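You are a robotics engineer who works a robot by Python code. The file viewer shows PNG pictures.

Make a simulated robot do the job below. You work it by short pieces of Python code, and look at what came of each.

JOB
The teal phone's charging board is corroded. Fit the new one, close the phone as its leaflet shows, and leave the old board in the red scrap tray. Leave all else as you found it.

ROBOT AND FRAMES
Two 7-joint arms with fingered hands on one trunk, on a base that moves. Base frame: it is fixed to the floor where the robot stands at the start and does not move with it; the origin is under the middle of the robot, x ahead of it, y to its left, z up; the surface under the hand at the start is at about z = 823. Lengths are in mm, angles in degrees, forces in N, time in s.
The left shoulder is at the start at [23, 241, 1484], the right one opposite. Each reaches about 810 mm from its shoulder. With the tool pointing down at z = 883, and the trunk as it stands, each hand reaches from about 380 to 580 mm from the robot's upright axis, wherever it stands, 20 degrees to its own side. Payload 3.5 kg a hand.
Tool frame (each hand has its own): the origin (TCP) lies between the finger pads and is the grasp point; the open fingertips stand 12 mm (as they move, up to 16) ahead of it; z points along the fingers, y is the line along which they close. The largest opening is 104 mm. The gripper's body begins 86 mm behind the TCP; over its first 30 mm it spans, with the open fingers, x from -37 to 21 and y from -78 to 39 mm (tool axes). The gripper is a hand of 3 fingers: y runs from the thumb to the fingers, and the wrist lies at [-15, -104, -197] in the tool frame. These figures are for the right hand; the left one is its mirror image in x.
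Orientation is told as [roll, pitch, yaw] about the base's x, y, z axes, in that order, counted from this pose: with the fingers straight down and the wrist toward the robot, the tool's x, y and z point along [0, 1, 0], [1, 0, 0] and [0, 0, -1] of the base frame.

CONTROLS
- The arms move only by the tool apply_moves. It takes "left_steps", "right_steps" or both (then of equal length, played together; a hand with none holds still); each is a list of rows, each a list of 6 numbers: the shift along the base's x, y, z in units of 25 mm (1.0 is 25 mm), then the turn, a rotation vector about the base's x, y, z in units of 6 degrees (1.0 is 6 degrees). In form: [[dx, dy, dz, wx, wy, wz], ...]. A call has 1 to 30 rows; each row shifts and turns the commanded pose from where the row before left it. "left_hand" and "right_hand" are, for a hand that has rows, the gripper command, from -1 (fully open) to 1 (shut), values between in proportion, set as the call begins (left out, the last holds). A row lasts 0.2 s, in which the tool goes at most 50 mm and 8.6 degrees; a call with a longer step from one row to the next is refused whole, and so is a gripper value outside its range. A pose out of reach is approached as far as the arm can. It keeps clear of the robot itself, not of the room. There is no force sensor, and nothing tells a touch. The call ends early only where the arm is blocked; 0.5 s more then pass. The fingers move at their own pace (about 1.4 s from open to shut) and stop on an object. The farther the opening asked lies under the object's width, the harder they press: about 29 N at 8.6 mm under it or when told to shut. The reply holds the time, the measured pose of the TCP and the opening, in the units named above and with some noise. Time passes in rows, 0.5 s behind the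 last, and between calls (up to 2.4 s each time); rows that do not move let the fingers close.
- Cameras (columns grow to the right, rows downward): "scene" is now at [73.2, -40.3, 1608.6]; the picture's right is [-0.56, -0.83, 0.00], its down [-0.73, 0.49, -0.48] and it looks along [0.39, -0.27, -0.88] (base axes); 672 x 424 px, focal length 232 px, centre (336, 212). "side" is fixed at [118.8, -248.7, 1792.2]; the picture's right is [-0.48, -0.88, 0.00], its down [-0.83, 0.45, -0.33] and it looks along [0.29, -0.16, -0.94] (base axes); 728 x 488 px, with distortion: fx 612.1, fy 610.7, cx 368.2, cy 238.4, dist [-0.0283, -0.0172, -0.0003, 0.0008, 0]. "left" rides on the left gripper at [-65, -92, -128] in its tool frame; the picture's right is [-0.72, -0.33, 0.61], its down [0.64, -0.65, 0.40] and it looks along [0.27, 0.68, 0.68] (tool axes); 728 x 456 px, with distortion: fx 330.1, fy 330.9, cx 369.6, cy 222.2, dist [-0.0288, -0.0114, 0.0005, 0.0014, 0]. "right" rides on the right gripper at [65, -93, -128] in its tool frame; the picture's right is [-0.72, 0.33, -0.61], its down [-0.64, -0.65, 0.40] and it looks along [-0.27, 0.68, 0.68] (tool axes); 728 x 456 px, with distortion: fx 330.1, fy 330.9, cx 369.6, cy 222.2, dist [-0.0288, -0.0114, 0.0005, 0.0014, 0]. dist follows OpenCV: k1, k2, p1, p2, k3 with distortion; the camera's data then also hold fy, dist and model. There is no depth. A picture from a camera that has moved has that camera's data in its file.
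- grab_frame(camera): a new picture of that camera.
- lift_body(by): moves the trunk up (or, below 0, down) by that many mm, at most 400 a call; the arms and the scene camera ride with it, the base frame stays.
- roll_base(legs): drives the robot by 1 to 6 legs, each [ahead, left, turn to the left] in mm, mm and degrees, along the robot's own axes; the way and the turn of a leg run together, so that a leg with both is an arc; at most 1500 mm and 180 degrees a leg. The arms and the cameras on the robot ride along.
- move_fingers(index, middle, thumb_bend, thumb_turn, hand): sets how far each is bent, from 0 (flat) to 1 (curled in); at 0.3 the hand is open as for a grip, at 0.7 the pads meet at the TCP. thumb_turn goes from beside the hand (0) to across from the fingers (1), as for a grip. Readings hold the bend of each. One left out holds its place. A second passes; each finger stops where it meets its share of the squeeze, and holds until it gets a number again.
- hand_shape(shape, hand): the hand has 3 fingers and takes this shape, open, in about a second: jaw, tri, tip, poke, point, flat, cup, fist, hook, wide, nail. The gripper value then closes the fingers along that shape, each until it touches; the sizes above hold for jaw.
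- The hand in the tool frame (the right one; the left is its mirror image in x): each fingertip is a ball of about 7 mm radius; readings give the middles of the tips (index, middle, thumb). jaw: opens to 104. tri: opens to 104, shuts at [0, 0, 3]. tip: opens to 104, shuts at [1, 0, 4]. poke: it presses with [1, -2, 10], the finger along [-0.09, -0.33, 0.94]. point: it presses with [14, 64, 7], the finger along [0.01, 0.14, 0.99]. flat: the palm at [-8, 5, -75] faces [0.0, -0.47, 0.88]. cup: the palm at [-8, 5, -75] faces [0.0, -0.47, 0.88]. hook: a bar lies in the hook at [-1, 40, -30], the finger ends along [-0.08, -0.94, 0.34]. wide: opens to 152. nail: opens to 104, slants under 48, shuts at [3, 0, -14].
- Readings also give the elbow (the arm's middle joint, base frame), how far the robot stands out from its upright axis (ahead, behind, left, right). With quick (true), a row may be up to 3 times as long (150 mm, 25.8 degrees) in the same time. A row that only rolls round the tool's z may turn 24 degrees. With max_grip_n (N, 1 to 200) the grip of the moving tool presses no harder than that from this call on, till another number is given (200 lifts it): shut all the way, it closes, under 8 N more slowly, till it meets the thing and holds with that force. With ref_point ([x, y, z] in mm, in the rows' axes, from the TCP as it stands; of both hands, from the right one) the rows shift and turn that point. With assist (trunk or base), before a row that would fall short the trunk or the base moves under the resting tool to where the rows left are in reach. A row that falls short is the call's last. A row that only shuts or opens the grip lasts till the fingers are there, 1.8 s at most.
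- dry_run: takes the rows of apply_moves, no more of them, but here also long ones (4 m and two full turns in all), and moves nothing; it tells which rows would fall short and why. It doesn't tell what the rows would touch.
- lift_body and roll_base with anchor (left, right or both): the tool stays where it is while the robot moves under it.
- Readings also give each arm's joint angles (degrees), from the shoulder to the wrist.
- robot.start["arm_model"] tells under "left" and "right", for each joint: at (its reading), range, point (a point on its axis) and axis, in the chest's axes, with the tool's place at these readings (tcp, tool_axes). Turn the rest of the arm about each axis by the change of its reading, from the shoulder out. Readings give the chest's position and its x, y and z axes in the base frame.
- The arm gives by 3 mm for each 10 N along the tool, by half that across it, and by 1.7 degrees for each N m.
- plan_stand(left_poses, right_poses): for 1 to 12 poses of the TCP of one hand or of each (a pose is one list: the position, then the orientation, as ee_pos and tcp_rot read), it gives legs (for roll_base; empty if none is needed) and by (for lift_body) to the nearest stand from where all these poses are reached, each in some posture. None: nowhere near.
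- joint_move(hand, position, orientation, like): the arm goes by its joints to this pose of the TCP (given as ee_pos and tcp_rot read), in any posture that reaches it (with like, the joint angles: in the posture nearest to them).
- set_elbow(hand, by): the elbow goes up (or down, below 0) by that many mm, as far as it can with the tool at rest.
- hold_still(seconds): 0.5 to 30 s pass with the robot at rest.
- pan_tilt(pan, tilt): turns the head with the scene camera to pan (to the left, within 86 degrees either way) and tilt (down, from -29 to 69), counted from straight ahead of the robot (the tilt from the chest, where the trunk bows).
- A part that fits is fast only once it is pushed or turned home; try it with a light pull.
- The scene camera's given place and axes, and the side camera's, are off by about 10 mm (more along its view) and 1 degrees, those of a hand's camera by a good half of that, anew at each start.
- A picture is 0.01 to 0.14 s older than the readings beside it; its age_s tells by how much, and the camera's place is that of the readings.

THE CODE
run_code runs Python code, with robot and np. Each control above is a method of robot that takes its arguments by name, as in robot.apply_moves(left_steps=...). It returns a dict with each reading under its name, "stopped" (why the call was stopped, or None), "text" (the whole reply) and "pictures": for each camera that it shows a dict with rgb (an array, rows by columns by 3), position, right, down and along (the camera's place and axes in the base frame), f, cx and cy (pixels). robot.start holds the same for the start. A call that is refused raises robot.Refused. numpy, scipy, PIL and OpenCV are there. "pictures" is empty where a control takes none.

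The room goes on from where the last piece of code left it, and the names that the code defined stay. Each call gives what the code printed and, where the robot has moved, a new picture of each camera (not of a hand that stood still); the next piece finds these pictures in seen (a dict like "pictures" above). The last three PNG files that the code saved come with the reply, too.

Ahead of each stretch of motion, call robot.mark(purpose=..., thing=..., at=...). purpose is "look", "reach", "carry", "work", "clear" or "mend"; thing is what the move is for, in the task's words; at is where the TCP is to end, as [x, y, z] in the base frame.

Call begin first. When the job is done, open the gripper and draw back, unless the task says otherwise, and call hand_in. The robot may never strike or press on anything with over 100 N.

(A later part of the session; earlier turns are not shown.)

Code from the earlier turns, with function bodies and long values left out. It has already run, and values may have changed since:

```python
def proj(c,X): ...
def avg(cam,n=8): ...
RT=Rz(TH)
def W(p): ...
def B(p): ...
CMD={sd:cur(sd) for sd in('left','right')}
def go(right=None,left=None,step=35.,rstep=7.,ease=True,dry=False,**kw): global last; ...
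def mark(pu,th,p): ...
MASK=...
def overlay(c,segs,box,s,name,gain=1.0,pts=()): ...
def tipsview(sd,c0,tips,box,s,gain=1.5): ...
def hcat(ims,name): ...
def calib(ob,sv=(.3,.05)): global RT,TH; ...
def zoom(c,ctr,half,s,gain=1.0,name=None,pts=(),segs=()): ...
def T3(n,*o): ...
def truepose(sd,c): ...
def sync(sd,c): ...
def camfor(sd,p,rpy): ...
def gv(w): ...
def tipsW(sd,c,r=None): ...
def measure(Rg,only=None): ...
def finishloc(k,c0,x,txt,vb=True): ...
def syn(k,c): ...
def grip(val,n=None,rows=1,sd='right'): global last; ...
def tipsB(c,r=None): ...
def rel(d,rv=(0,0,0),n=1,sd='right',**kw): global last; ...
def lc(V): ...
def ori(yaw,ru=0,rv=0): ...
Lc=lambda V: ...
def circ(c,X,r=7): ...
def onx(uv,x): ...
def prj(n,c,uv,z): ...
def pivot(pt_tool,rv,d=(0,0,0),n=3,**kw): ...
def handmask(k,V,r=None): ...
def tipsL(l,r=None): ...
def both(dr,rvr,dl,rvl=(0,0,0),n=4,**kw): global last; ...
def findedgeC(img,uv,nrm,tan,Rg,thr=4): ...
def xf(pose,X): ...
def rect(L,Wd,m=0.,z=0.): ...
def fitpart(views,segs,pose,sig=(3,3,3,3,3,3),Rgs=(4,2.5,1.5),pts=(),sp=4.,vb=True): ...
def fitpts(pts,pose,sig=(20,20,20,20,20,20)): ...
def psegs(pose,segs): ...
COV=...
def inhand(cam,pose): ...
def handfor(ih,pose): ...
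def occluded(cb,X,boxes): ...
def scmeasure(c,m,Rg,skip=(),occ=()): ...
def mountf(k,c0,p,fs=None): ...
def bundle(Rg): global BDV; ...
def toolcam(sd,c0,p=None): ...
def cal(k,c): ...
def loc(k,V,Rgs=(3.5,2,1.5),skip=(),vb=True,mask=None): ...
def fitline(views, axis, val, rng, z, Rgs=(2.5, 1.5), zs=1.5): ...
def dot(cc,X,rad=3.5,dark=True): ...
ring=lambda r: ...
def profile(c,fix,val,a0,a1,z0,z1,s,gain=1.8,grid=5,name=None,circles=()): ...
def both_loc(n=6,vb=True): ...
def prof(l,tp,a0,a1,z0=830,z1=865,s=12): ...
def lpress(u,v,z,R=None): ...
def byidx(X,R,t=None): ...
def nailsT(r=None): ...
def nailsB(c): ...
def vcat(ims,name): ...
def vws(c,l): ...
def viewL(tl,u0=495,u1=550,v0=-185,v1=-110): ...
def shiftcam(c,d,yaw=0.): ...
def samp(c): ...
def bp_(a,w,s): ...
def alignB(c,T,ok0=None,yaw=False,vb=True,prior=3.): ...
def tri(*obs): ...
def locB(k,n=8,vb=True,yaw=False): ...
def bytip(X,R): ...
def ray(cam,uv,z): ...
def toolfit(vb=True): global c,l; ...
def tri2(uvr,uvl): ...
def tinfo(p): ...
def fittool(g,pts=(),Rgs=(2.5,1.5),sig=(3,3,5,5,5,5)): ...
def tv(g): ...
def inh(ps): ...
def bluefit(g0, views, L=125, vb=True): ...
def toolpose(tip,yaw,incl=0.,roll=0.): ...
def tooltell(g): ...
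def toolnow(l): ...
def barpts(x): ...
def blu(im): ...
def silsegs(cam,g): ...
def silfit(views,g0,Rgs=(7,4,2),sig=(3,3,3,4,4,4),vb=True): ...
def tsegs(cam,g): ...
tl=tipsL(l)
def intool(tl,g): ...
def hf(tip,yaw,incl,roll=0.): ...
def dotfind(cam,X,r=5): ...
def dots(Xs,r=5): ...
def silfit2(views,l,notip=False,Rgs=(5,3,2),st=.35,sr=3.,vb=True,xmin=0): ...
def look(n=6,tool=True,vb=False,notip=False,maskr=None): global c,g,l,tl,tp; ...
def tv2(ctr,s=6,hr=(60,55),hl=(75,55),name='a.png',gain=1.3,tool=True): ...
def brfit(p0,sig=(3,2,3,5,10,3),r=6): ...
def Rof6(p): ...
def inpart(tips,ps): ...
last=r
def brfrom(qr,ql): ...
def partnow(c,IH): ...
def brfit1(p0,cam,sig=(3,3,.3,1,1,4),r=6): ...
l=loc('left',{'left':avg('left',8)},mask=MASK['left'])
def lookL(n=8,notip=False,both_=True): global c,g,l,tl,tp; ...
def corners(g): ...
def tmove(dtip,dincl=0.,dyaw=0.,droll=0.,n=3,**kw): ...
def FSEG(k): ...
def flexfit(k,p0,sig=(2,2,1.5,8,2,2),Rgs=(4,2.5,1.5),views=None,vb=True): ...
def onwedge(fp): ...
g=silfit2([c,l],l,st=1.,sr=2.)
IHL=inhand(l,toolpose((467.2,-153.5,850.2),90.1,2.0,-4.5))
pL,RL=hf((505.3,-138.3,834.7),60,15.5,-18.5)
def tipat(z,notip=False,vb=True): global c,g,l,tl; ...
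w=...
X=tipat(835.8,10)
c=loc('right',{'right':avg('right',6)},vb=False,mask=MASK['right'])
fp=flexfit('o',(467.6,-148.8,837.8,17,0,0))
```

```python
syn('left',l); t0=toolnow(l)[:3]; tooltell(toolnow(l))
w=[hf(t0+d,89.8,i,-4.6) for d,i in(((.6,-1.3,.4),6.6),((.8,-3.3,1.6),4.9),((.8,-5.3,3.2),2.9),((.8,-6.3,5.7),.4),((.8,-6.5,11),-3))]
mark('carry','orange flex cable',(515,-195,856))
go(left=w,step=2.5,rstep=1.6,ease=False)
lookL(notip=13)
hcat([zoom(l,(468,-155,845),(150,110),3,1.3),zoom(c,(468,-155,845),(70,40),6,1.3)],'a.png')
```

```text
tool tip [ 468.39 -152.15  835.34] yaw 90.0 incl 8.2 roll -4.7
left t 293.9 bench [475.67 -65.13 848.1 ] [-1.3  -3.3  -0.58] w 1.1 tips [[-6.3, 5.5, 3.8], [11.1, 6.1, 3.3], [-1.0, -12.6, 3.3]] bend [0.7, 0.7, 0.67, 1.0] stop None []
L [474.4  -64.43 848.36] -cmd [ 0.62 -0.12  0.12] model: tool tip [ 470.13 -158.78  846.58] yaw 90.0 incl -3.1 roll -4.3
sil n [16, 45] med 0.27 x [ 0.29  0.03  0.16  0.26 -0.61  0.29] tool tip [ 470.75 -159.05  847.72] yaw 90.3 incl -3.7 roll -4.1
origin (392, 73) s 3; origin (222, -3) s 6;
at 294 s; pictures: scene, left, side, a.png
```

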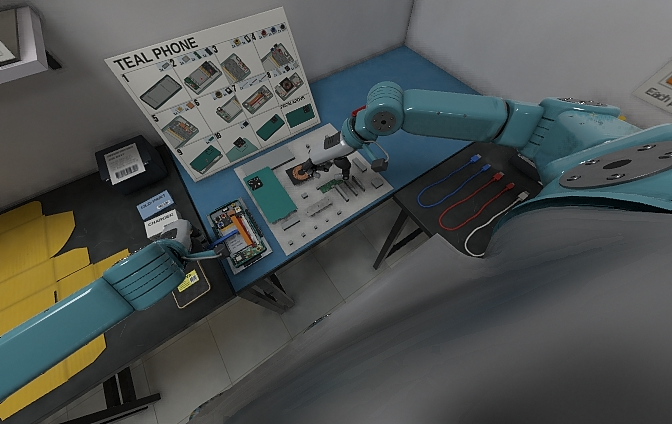

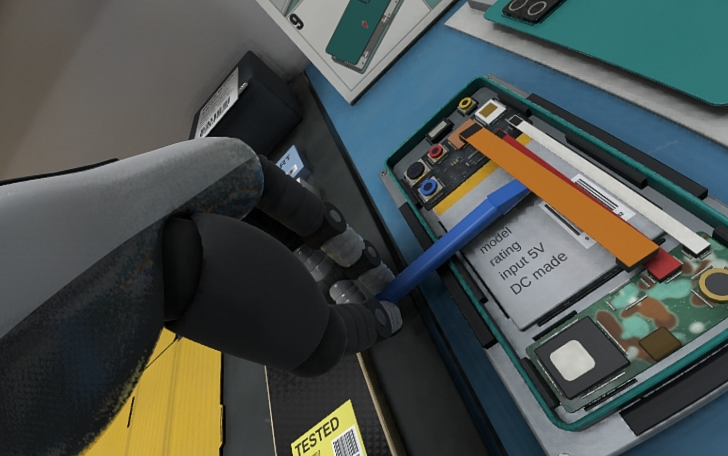

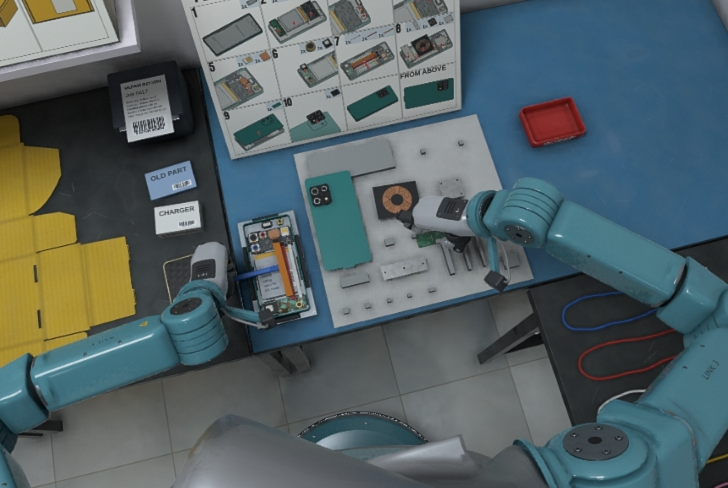

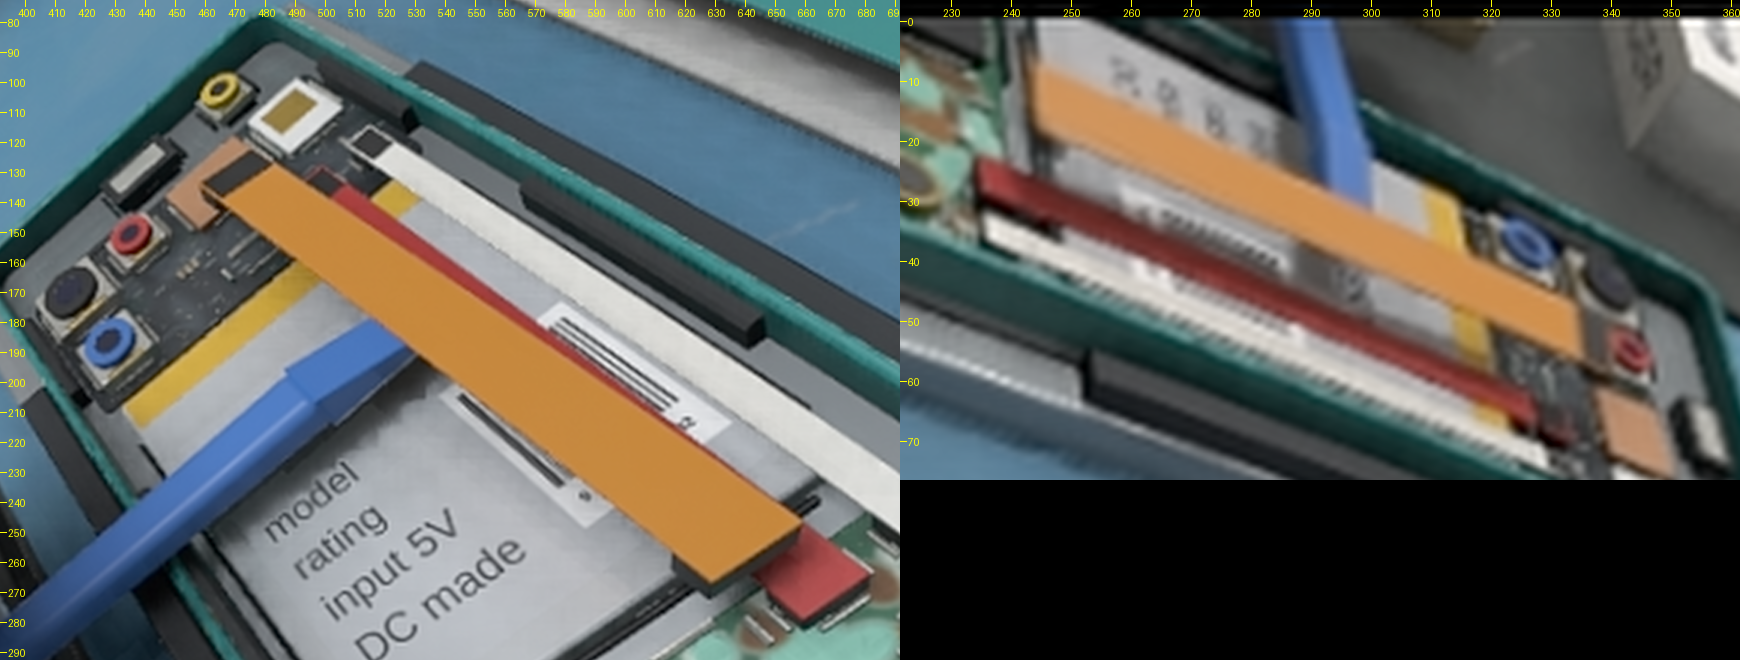

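```python
fp=flexfit('o',np.r_[xf(g,[(-4,0,1.8)])[0],12,0,0],Rgs=(6,4,2,1.5)); onwedge(fp)
syn('left',l); t0=toolnow(l)[:3]
w=[hf(t0+[3,-6,9],90,-3,-4.6),hf((490,-215,859),90,-3,-4.6),hf((511,-280,854),90,-1,-4.6),hf((512,-288,848),90,2,-4.6)]
go(left=w,dry=True)
go(left=w,step=16,rstep=3)
lookL(notip=13); fp=flexfit('o',np.r_[xf(g,[(-4,0,1.8)])[0],17,0,0],Rgs=(6,4,2,1.5)); onwedge(fp)
hcat([zoom(l,fp[:3],(150,110),3,1.3,segs=psegs(fp,FSEG('o'))),zoom(c,fp[:3],(100,80),4,1.3,segs=psegs(fp,FSEG('o')))],'a.png')
```

```text
pose [ 472.14 -154.47  847.86   12.38    0.4     2.44] n [73, 73] med 0.16 sd [0.06 0.02 0.05 0.34 0.08 0.04]
flex in tool [[-4.55, 1.38, 0.53], [-6.43, 51.22, 4.09], [-2.67, -48.46, -3.03]]
6 every row is in reach
left fingertips at the last pose, as now bent (base frame): [[453.0, -327.0, 853.0], [458.0, -310.0, 854.0], [438.0, -317.0, 854.0]]
left t 296.8 bench [ 515.93 -193.09  858.8 ] [ 3.6  -2.7  -0.98] w 2.3 tips [[-6.4, 3.7, 4.0], [11.1, 6.1, 3.3], [-1.0, -11.8, 2.2]] bend [0.7, 0.7, 0.66, 1.0] stop None []
L [ 515.61 -193.73  858.03] -cmd [-0.66  0.45 -0.08] model: tool tip [ 511.02 -287.58  848.28] yaw 89.8 incl 1.8 roll -4.9
sil n [53, 52] med 0.27 x [ 0.54  0.18  0.25  0.48 -1.05  0.52] tool tip [ 512.26 -288.22  850.15] yaw 90.4 incl 0.8 roll -4.4
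pose [ 513.73 -283.35  850.46   16.64    1.9     2.39] n [69, 75] med 0.10 sd [0.06 0.02 0.05 0.34 0.1  0.04]
flex in tool [[-4.86, 1.48, 0.36], [-6.76, 51.39, 2.84], [-2.96, -48.42, -2.13]]
origin (381, 63) s 3; origin (265, 79) s 4;
at 297 s; pictures: scene, left, side, a.png
```

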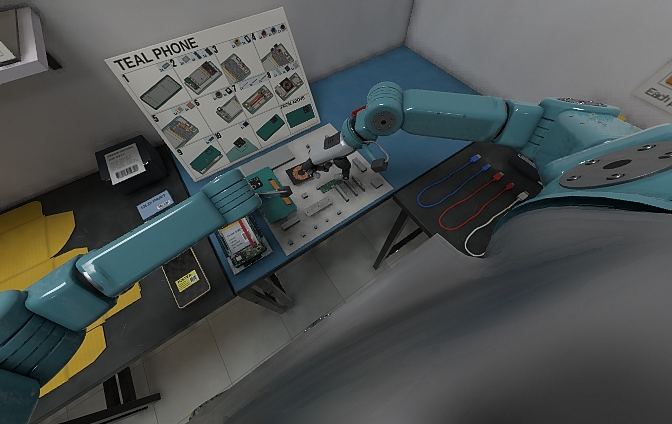

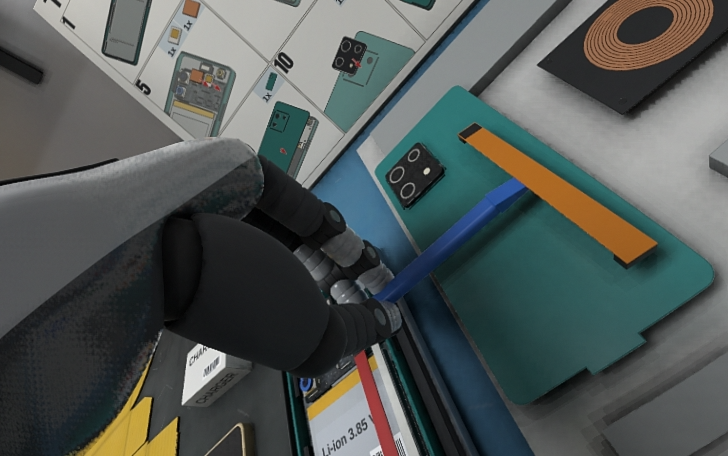

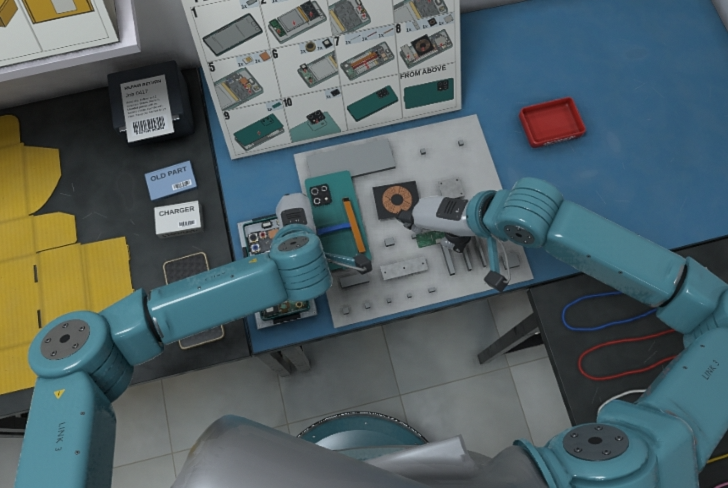

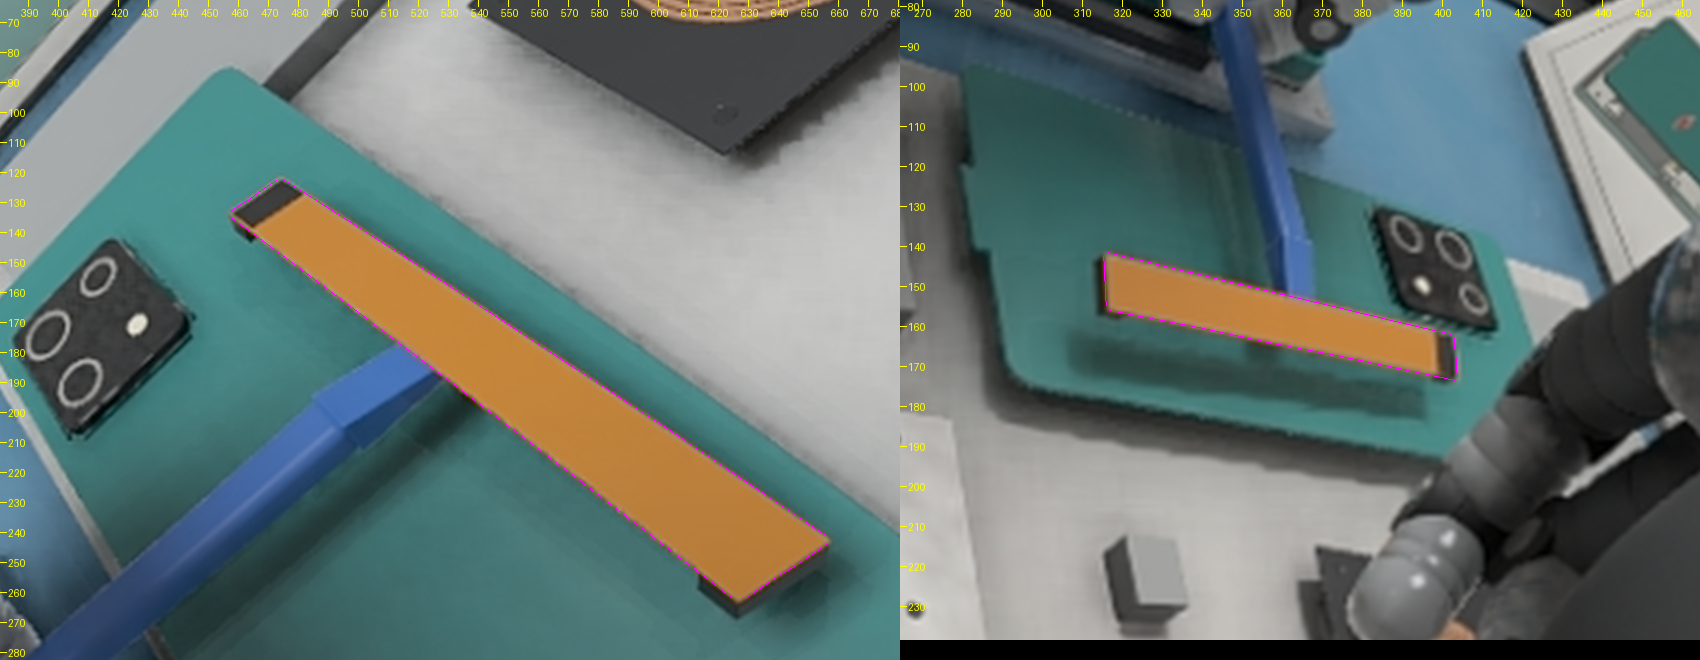

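```python
print(COV)
cp=fitpart([(c,MASK['right']),(l,MASK['left'])],COV,np.r_[535,-261,834,0,0,0],sig=(3,3,1.5,2,2,3),Rgs=(6,4,2,1.5))
hcat([zoom(l,(535,-261,834),(200,170),2,1.3,segs=psegs(cp,COV)),zoom(c,(535,-261,834),(100,80),4,1.3,segs=psegs(cp,COV))],'a.png')
print(xf(cp,[(-70,-25,0),(30,-25,0),(-70,25,0),(30,25,0)]))
```

```text
[((-83.8, -32, 0), (-83.8, -13, 0)), ((-83.8, 13, 0), (-83.8, 32, 0)), ((83.8, -32, 0), (83.8, 32, 0)), ((-76, -40.1, 0), (76, -40.1, 0)), ((-76, 40.1, 0), (76, 40.1, 0)), ((-86.8, -8, 0), (-86.8, 8, 0))]
pose [ 534.24 -259.88  834.38   -0.16   -0.72   -0.51] n [73, 106] med 0.18 sd [0.03 0.03 0.05 0.09 0.04 0.03]
origin (279, 29) s 2; origin (266, 73) s 4; [[ 464.03 -284.25  833.57]
 [ 564.02 -285.14  834.82]
 [ 464.48 -234.25  833.43]
 [ 564.46 -235.15  834.69]]
at 297 s; pictures: a.png
```

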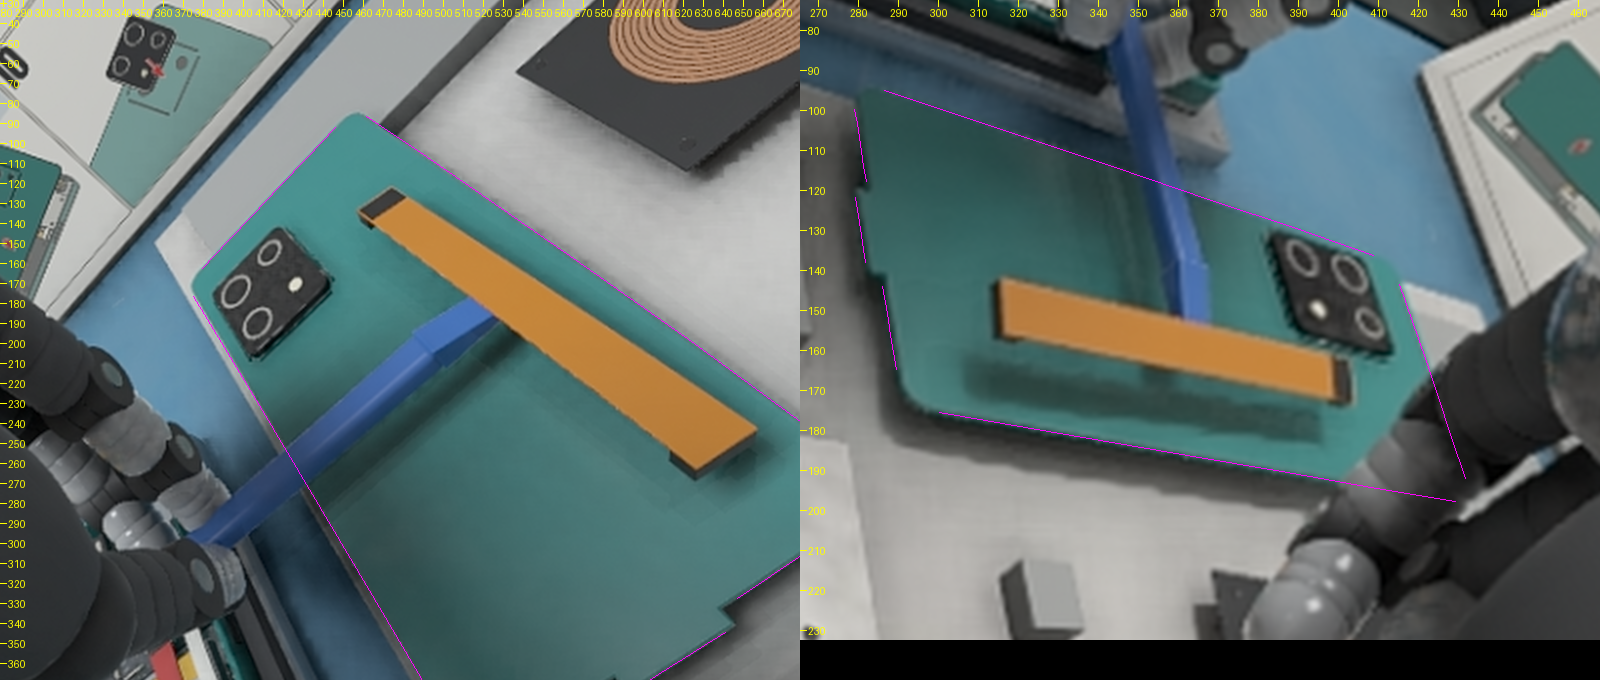

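```python
syn('left',l)
go(left=[hf((510.5,-288,841),88.5,3.8,-3.5),hf((510.5,-288,835.0),88,6.3,-3.5)],step=3.5)
lookL(notip=13); fp=flexfit('o',(512.5,-283.5,837.6,8,0,0),Rgs=(6,4,2,1.5)); onwedge(fp)
a=zoom(l,fp[:3],(150,110),3,1.3,segs=psegs(fp,FSEG('o')))
mark('clear','orange flex cable',(515,-180,862))
rel((0,13,.3),n=3,sd='left')
lookL(); fp=flexfit('o',np.r_[fp[:2],837.2,0,0,0],Rgs=(6,4,2,1.5))
hcat([a,zoom(l,fp[:3],(150,110),3,1.3,segs=psegs(fp,FSEG('o')))],'a.png')
```

```text
left t 297.7 bench [ 520.71 -194.72  853.2 ] [ 8.3  -4.3  -3.18] w 0.6 tips [[-6.4, 3.7, 4.0], [11.1, 6.1, 3.3], [-0.7, -12.6, 3.3]] bend [0.7, 0.7, 0.67, 1.0] stop None []
L [ 518.21 -194.33  852.87] -cmd [0.35 1.08 0.67] model: tool tip [ 511.   -286.9   835.49] yaw 88.1 incl 6.4 roll -3.0
sil n [54, 52] med 0.22 x [ 0.35  0.17  0.42  0.25 -2.75 -1.73] tool tip [ 508.53 -287.75  840.54] yaw 86.5 incl 3.6 roll -2.9
pose [ 513.19 -283.03  839.14    6.44   -0.15    1.07] n [67, 76] med 0.10 sd [0.06 0.02 0.06 0.53 0.09 0.04]
flex in tool [[-4.9, 4.44, -1.48], [-8.91, 54.22, 0.98], [-0.89, -45.34, -3.93]]
origin (380, 63) s 3; left t 298.6 bench [ 518.97 -182.66  852.7 ] [ 8.1  -4.3  -2.98] w 0.6 tips [[-7.7, 6.4, 4.0], [11.1, 6.1, 3.3], [-0.7, -12.6, 3.3]] bend [0.7, 0.7, 0.67, 1.0] stop None []
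L [ 517.89 -182.19  851.68] -cmd [ 0.03  0.22 -0.82] model: tool tip [ 510.62 -274.8   834.52] yaw 88.0 incl 6.3 roll -3.1
sil n [62, 56] med 0.52 x [ 0.1   0.03  0.54 -0.65 -3.46 -1.69] tool tip [ 508.16 -275.51  840.91] yaw 86.6 incl 2.7 roll -3.9
pose [ 512.04 -281.39  841.3    -0.46   -1.52    1.52] n [67, 19] med 0.07 sd [0.07 0.03 0.06 0.6  0.15 0.1 ]
origin (398, 39) s 3;
at 299 s; pictures: scene, left, side, a.png
```

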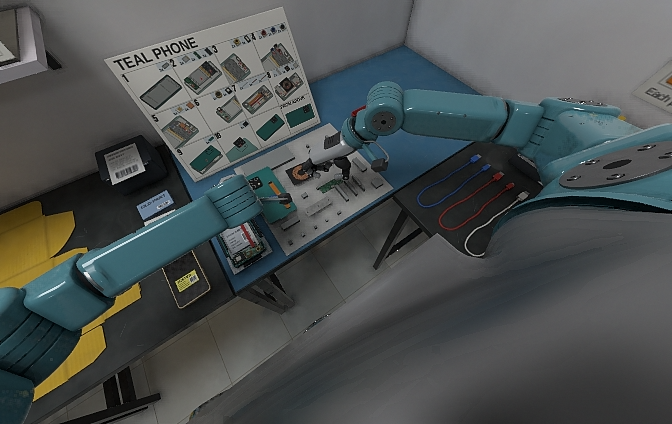

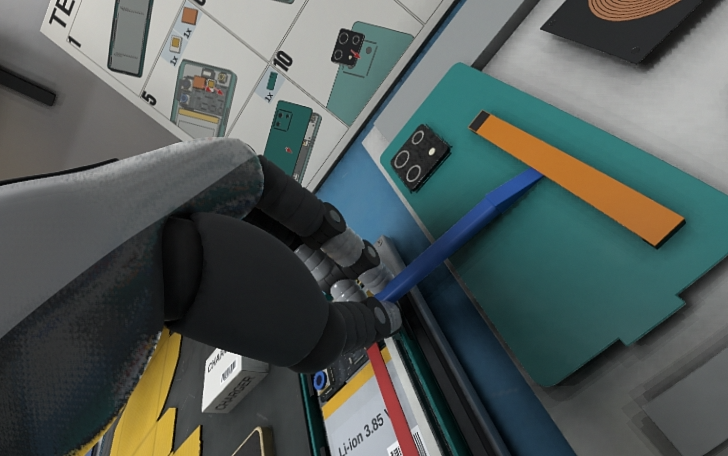

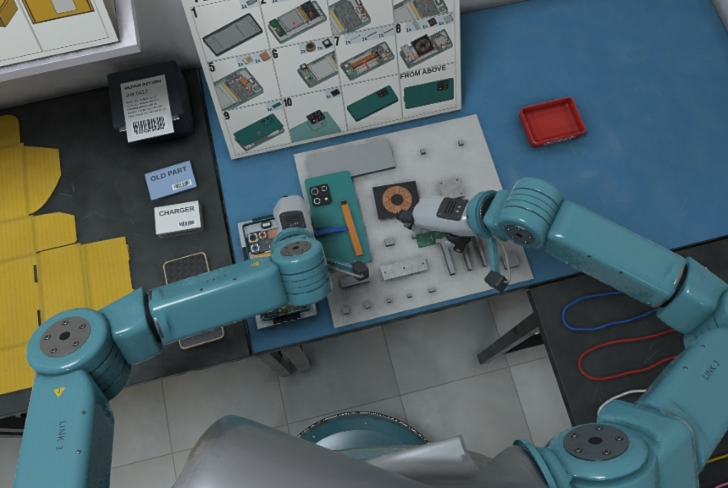

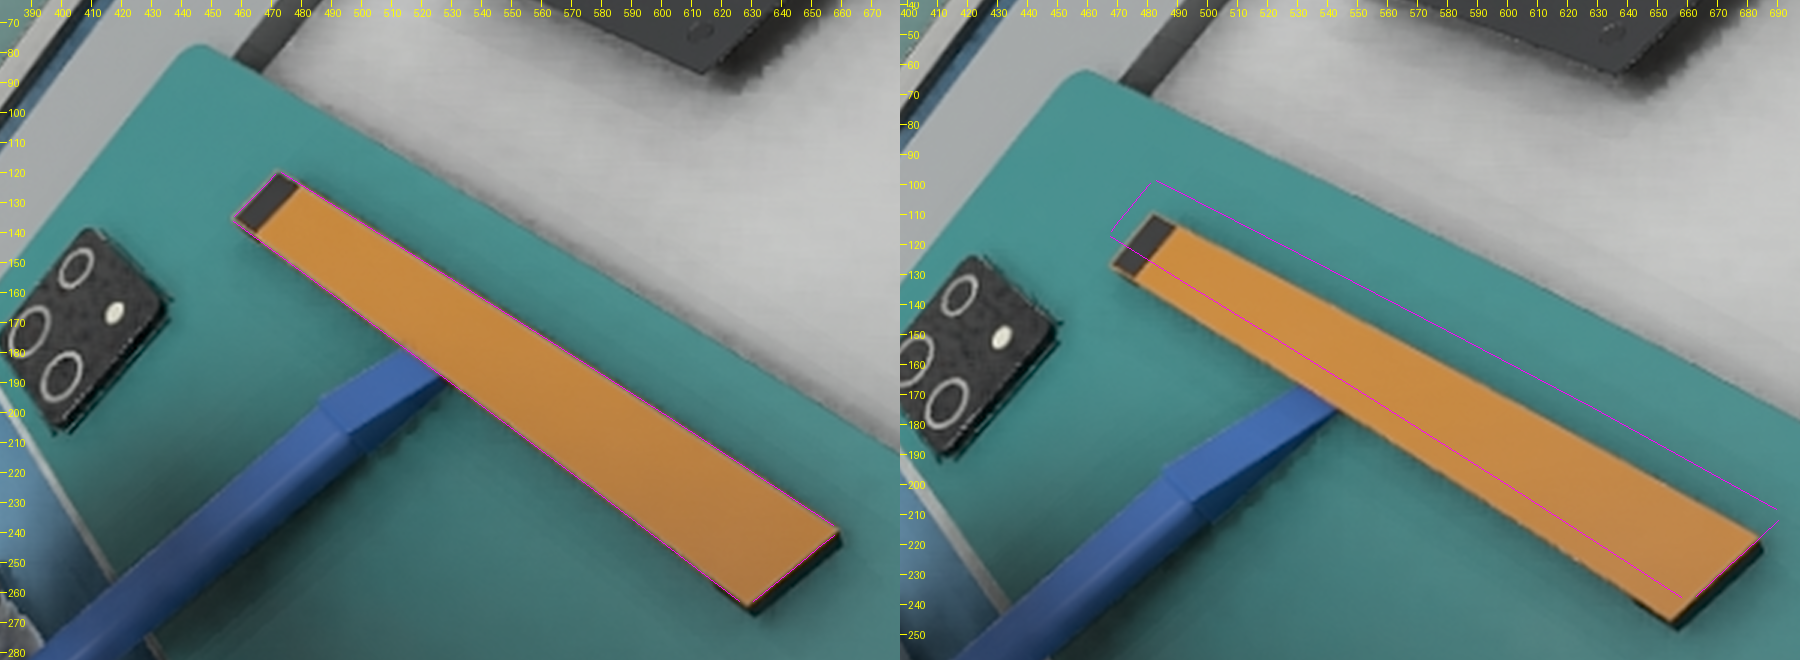

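```python
FO=flexfit('o',(512.5,-278.5,837.8,0,-.7,1),Rgs=(5,3,2,1.5))
syn('left',l); t0=toolnow(l)[:3]
pL,RL=hf((505.8,-152.5,834.7),60,13,-18.5)
mark('work','red flex cable',pL)
go(left=[hf(t0+[0,8,.6],88,6.3,-3.5),hf(t0+[0,25,13],86,6,-5),hf((506,-190,853),72,9,-12),(pL+[0,-1,9],RL),(pL,RL)],step=20,rstep=6)
X=tipat(835.7)
zoom(l,(508,-156,836),(36,30),13,1.3,'a.png',segs=tsegs(l,g))
```

```text
pose [ 512.84 -278.54  837.74    3.28   -0.38    2.37] n [71, 74] med 0.15 sd [0.06 0.02 0.05 0.49 0.11 0.04]
left t 300.9 bench [557.8  -76.09 860.8 ] [ 15.1   11.1  -28.28] w 0.5 tips [[-7.7, 6.4, 4.0], [11.1, 6.1, 3.3], [-0.7, -12.6, 3.3]] bend [0.7, 0.7, 0.67, 1.0] stop None []
L [556.37 -75.6  860.95] -cmd [ 0.34  1.46 -0.39] model tip [ 506.05 -150.88  834.02] fit [ 507.42 -152.39  836.28] at z [ 507.63 -152.49  835.7 ]
origin (506, 128) s 13;
at 301 s; pictures: scene, left, side, a.png
```

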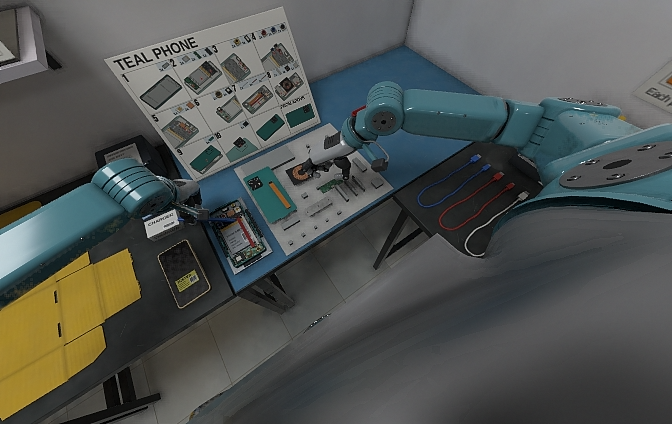

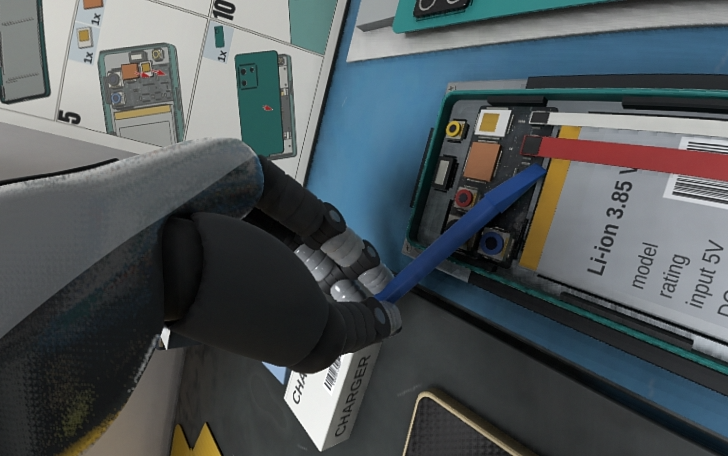

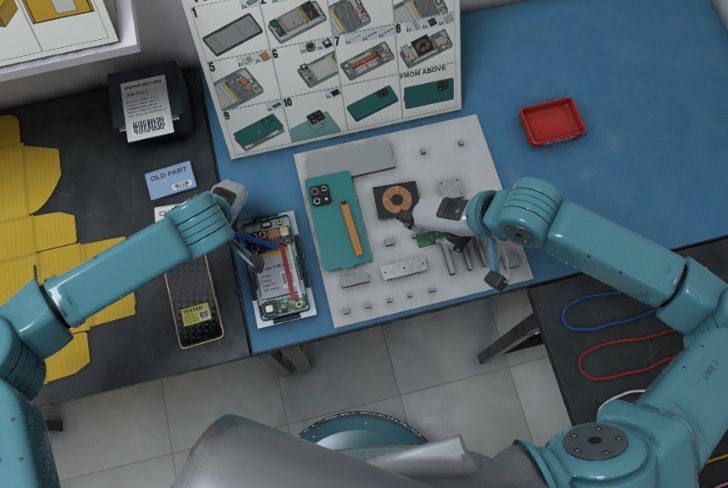

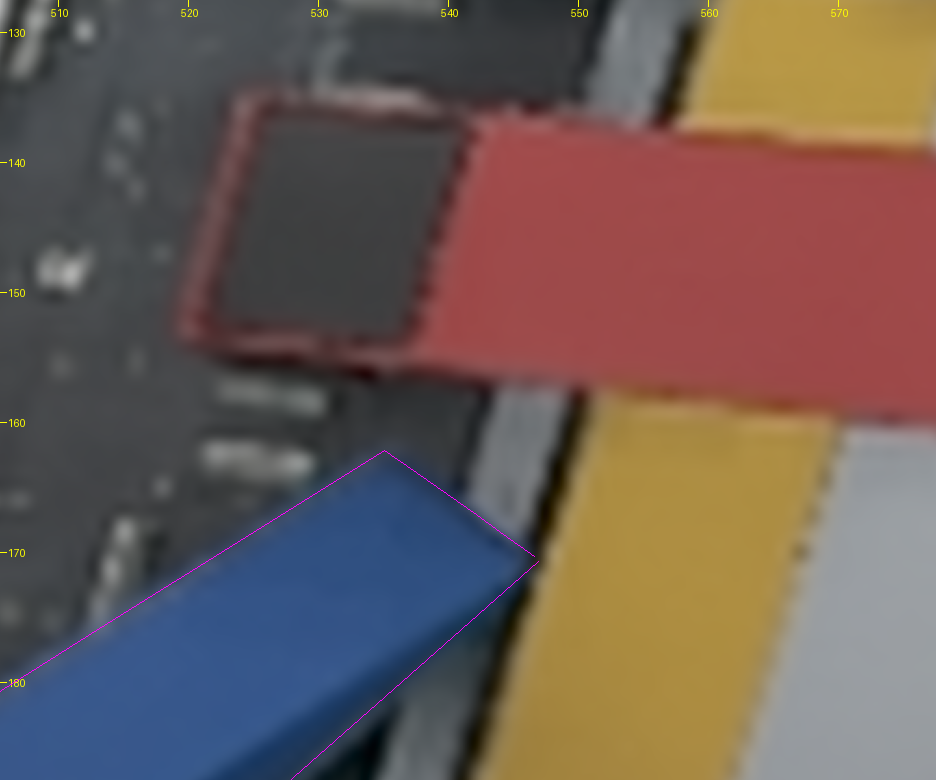

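```python
c=loc('right',{'right':avg('right',10)},vb=False,mask=MASK['right'])
hcat([zoom(c,(507,-152,836),(22,22),16,1.3),zoom(l,(400,290),(60,50),7,1.5)],'a.png'); print(last['left_fingertips'])
```

```text
origin (300, 36) s 16; origin (340, 240) s 7; [[-7.7, 6.4, 4.0], [11.1, 6.1, 3.3], [-0.7, -12.6, 3.3]]
at 301 s; pictures: a.png
```

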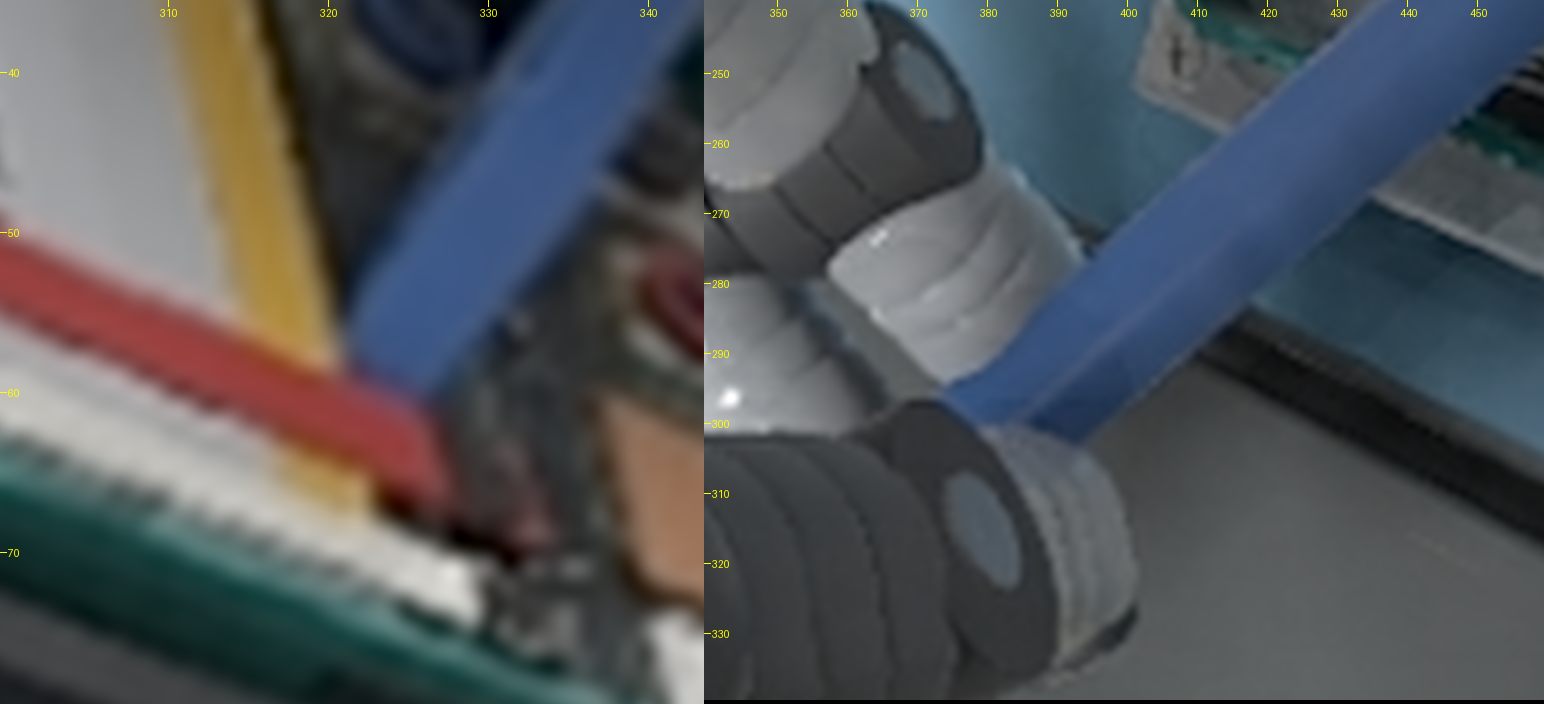

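```python
T_=tri2((321,57.5),(546.7,170.9)); print(T_)
p,R=CMD['left']; p=B(p); R=RT.T@R
go(left=[(p+[0,0,2.2],R),(p+[-2.3,-.8,2.2],R),(p+[-2.3,-.8,.1],R)],step=2.2,ease=False)
X=tipat(835.7)
zoom(l,(508,-156,836),(36,30),13,1.3,'a.png',segs=tsegs(l,g))
```

```text
(array([ 505.73, -151.38,  835.09]), [0.52, 0.52])
left t 302.1 bench [555.83 -77.23 860.7 ] [ 15.1   10.8  -28.08] w 0.5 tips [[-7.7, 6.4, 4.0], [11.1, 6.1, 3.3], [-0.7, -12.6, 3.3]] bend [0.7, 0.7, 0.67, 1.0] stop None []
L [554.54 -77.24 860.97] -cmd [ 0.81  0.62 -0.46] model tip [ 504.27 -152.54  834.01] fit [ 506.82 -154.93  837.14] at z [ 507.38 -155.18  835.7 ]
origin (501, 131) s 13;
at 302 s; pictures: scene, side, a.png
```

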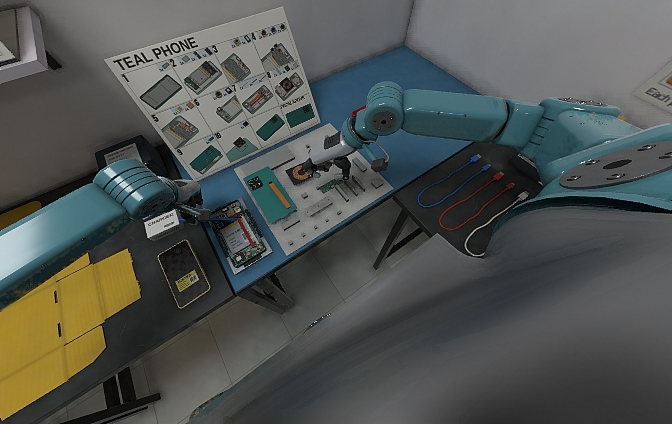

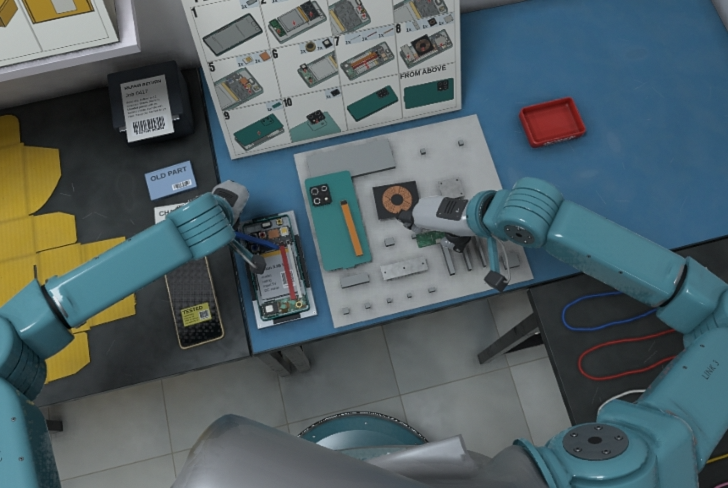

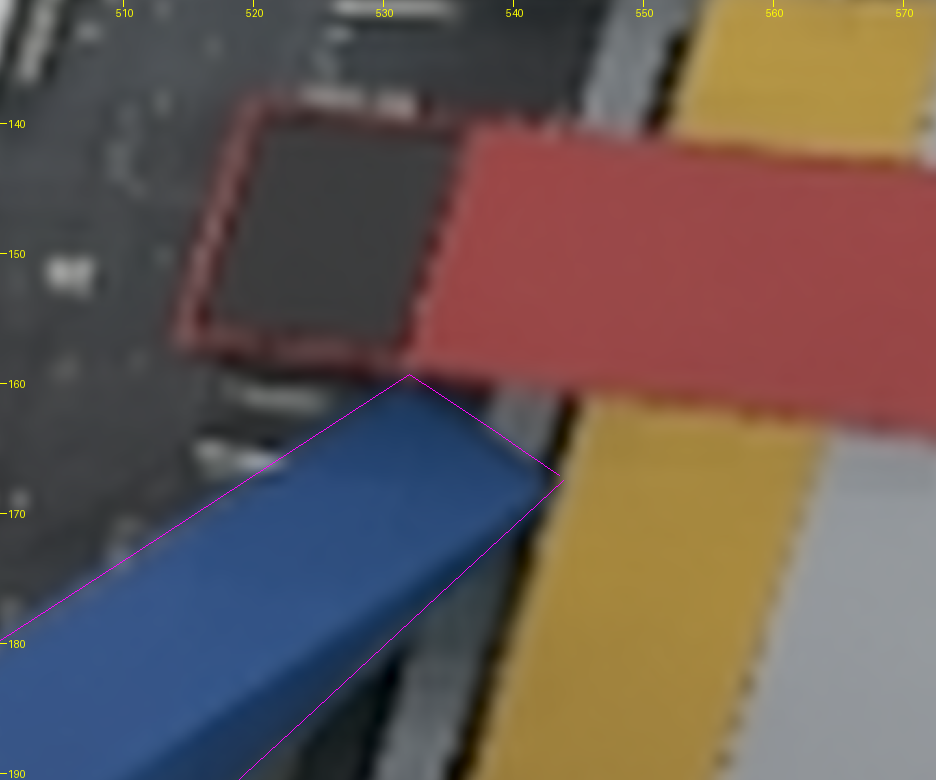

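```python
rel((.5,3,7),n=2,sd='left')
lookL(10); g=silfit2([c,l],l,st=.6,sr=3.,Rgs=(7,4,2)); intool(tl,g)
hcat([zoom(c,g[:3],(22,22),16,1.3,segs=tsegs(c,g)),zoom(l,g[:3],(36,28),12,1.3,segs=tsegs(l,g))],'a.png')
```

```text
left t 303.0 bench [554.36 -74.41 867.9 ] [ 15.    10.8  -28.18] w 2.1 tips [[-6.0, 5.5, 4.7], [11.1, 6.1, 3.3], [0.0, -12.3, 2.1]] bend [0.7, 0.7, 0.66, 1.0] stop None []
L [554.34 -74.38 868.89] -cmd [0.11 0.48 0.46] model: tool tip [ 504.11 -149.67  841.86] yaw 60.0 incl 13.3 roll -18.0
sil n [51, 59] med 0.34 x [0.63 0.9  0.   0.3  1.17 1.72] tool tip [ 506.78 -150.97  838.79] yaw 61.3 incl 14.9 roll -17.3
sil n [50, 57] med 0.34 x [ 0.61  1.14 -0.23  0.28  0.97  1.53] tool tip [ 506.73 -150.99  838.91] yaw 61.1 incl 14.7 roll -17.4
[[-88.59, 8.42, 3.31], [-105.64, 9.42, 5.03], [-95.2, -9.35, 3.73]]
origin (301, 33) s 16; origin (506, 141) s 12;
at 303 s; pictures: scene, left, side, a.png
```

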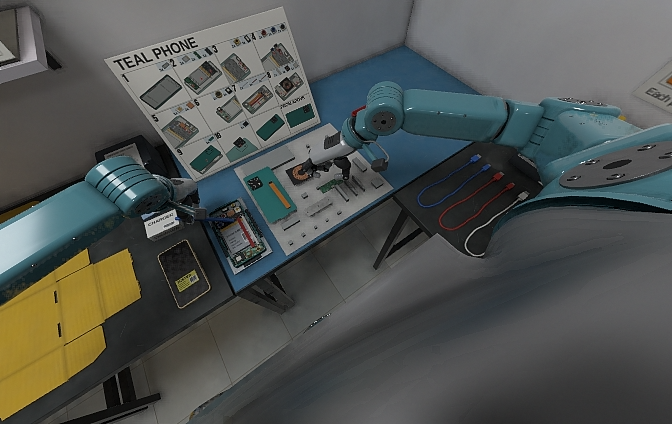

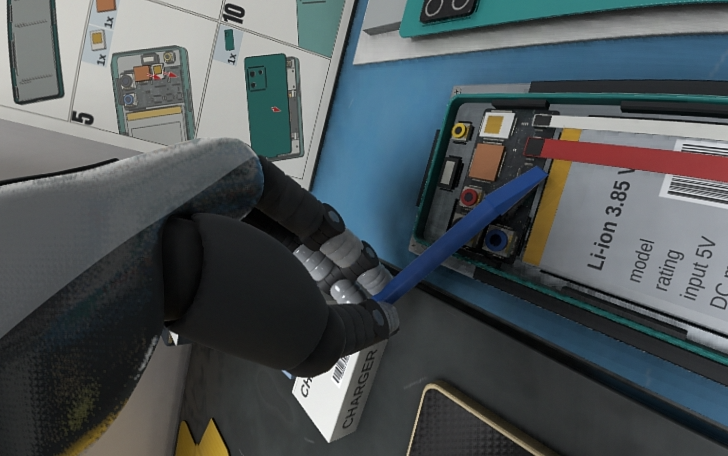

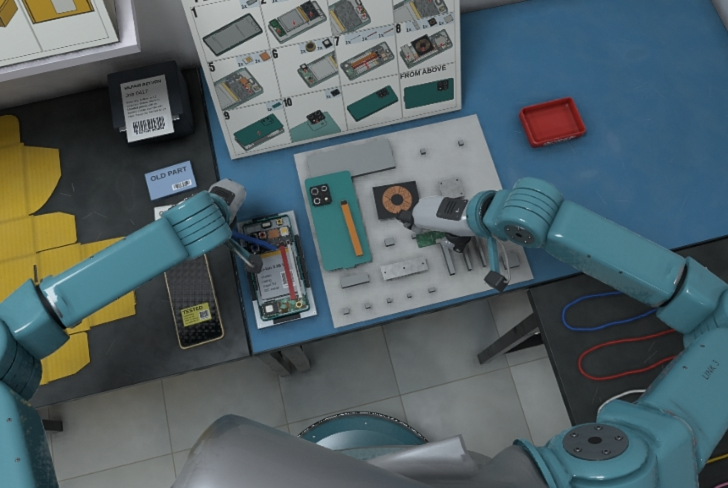

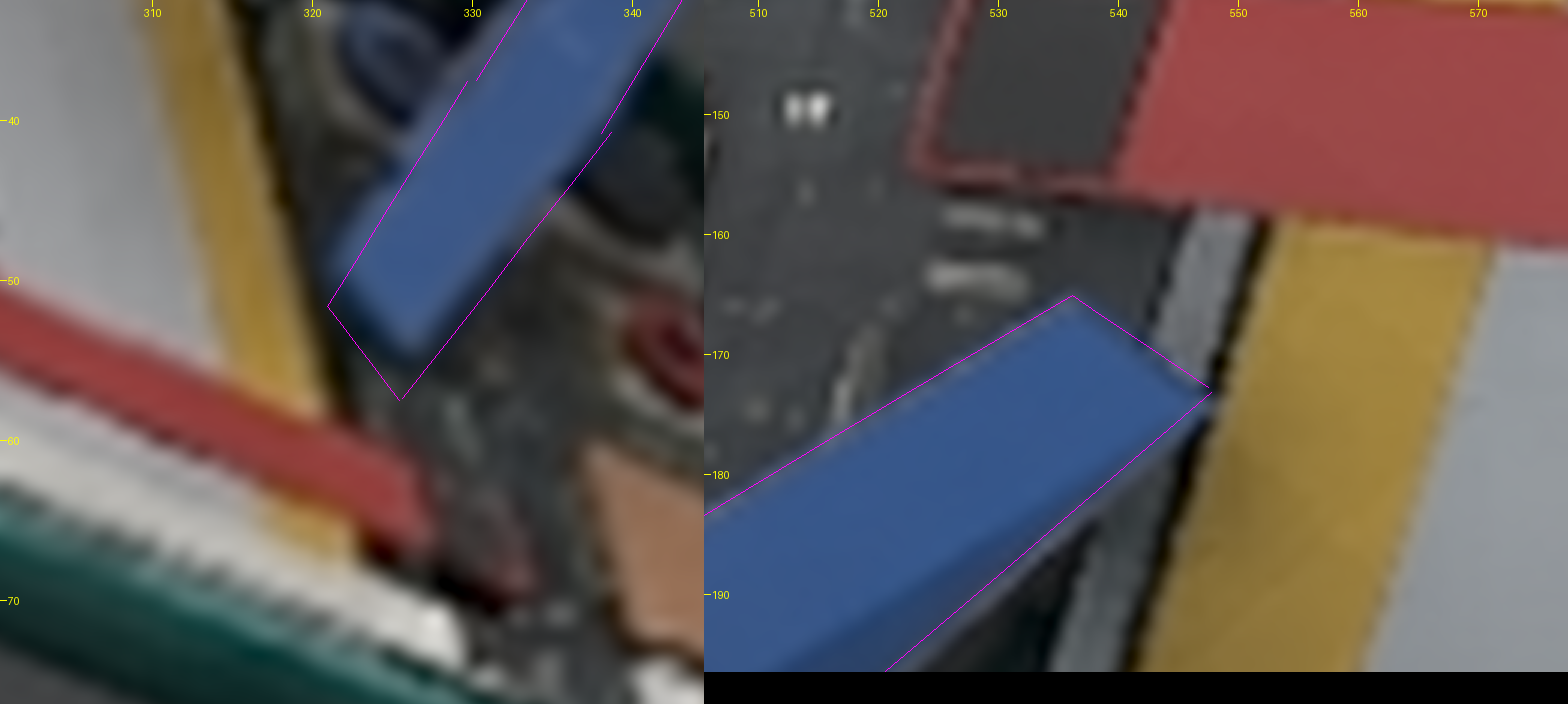

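```python
def retool(qr,ql,roll=None):
    global IHL
    A=[tri2(a,b) for a,b in zip(qr,ql)]; print(A); tip=(A[0][0]+A[1][0])/2-[0,0,.35]
    g0=toolnow(l); gp=xf(g0,[(-95,0,0)])[0]; d=gp-tip
    R=Rof6(g0); ro=np.degrees(np.arcsin(R[2,1]/np.hypot(R[0,0],R[1,0])))
    gn=toolpose(tip,np.degrees(np.arctan2(d[1],d[0])),np.degrees(np.arcsin(d[2]/np.linalg.norm(d))),ro if roll is None else roll); tooltell(g0); tooltell(gn)
    IHL=inhand(l,gn); return gn
g=retool([(321,49.8),(326.3,54.8)],[(548,173.7),(536.5,165.5)])
```

```text
[(array([ 502.85, -149.15,  841.6 ]), [0.08, 0.08]), (array([ 508.85, -151.96,  840.75]), [0.18, 0.18])]
tool tip [ 504.11 -149.67  841.86] yaw 60.0 incl 13.3 roll -18.0
tool tip [ 505.85 -150.56  840.82] yaw 61.2 incl 13.9 roll -18.0
at 303 s; pictures: none, as the robot has not moved
```

```python
syn('left',l)
pL,RL=hf((504.6,-153.0,834.9),60,13.5,-18.5)
go(left=[(pL+[0,0,4],RL),(pL,RL)],step=3)
X=tipat(835.7)
a=zoom(l,(508,-156,836),(36,30),11,1.3,segs=tsegs(l,g))
if 503<X[0]<506.5:
    rel((505.9-X[0],-157.3-X[1],0),n=3,sd='left')
    X=tipat(835.5,5)
hcat([a,zoom(l,(508,-156,836),(36,30),11,1.3,segs=tsegs(l,g))],'a.png')
```

```text
left t 304.1 bench [554.33 -77.42 860.6 ] [ 15.1   10.9  -29.28] w 2.1 tips [[-6.0, 5.5, 4.7], [11.1, 6.1, 3.3], [0.0, -12.3, 2.1]] bend [0.7, 0.7, 0.66, 1.0] stop None []
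L [554.74 -77.66 861.07] -cmd [ 0.02 -0.   -1.31] model tip [ 504.66 -152.83  833.05] fit [ 504.59 -153.54  835.87] at z [ 504.65 -153.57  835.7 ]
origin (498, 129) s 11; left t 305.0 bench [556.12 -82.64 861.5 ] [ 15.1   10.9  -29.28] w 2.4 tips [[-6.4, 5.0, 3.6], [11.1, 6.1, 3.3], [0.0, -12.3, 2.1]] bend [0.7, 0.7, 0.66, 1.0] stop None []
L [556.13 -81.11 861.96] -cmd [ 0.16  0.28 -0.43] model tip [ 505.94 -156.25  834.06] fit [ 504.93 -156.12  835.5 ] at z [ 504.93 -156.12  835.5 ]
origin (499, 139) s 11;
at 305 s; pictures: scene, left, side, a.png
```

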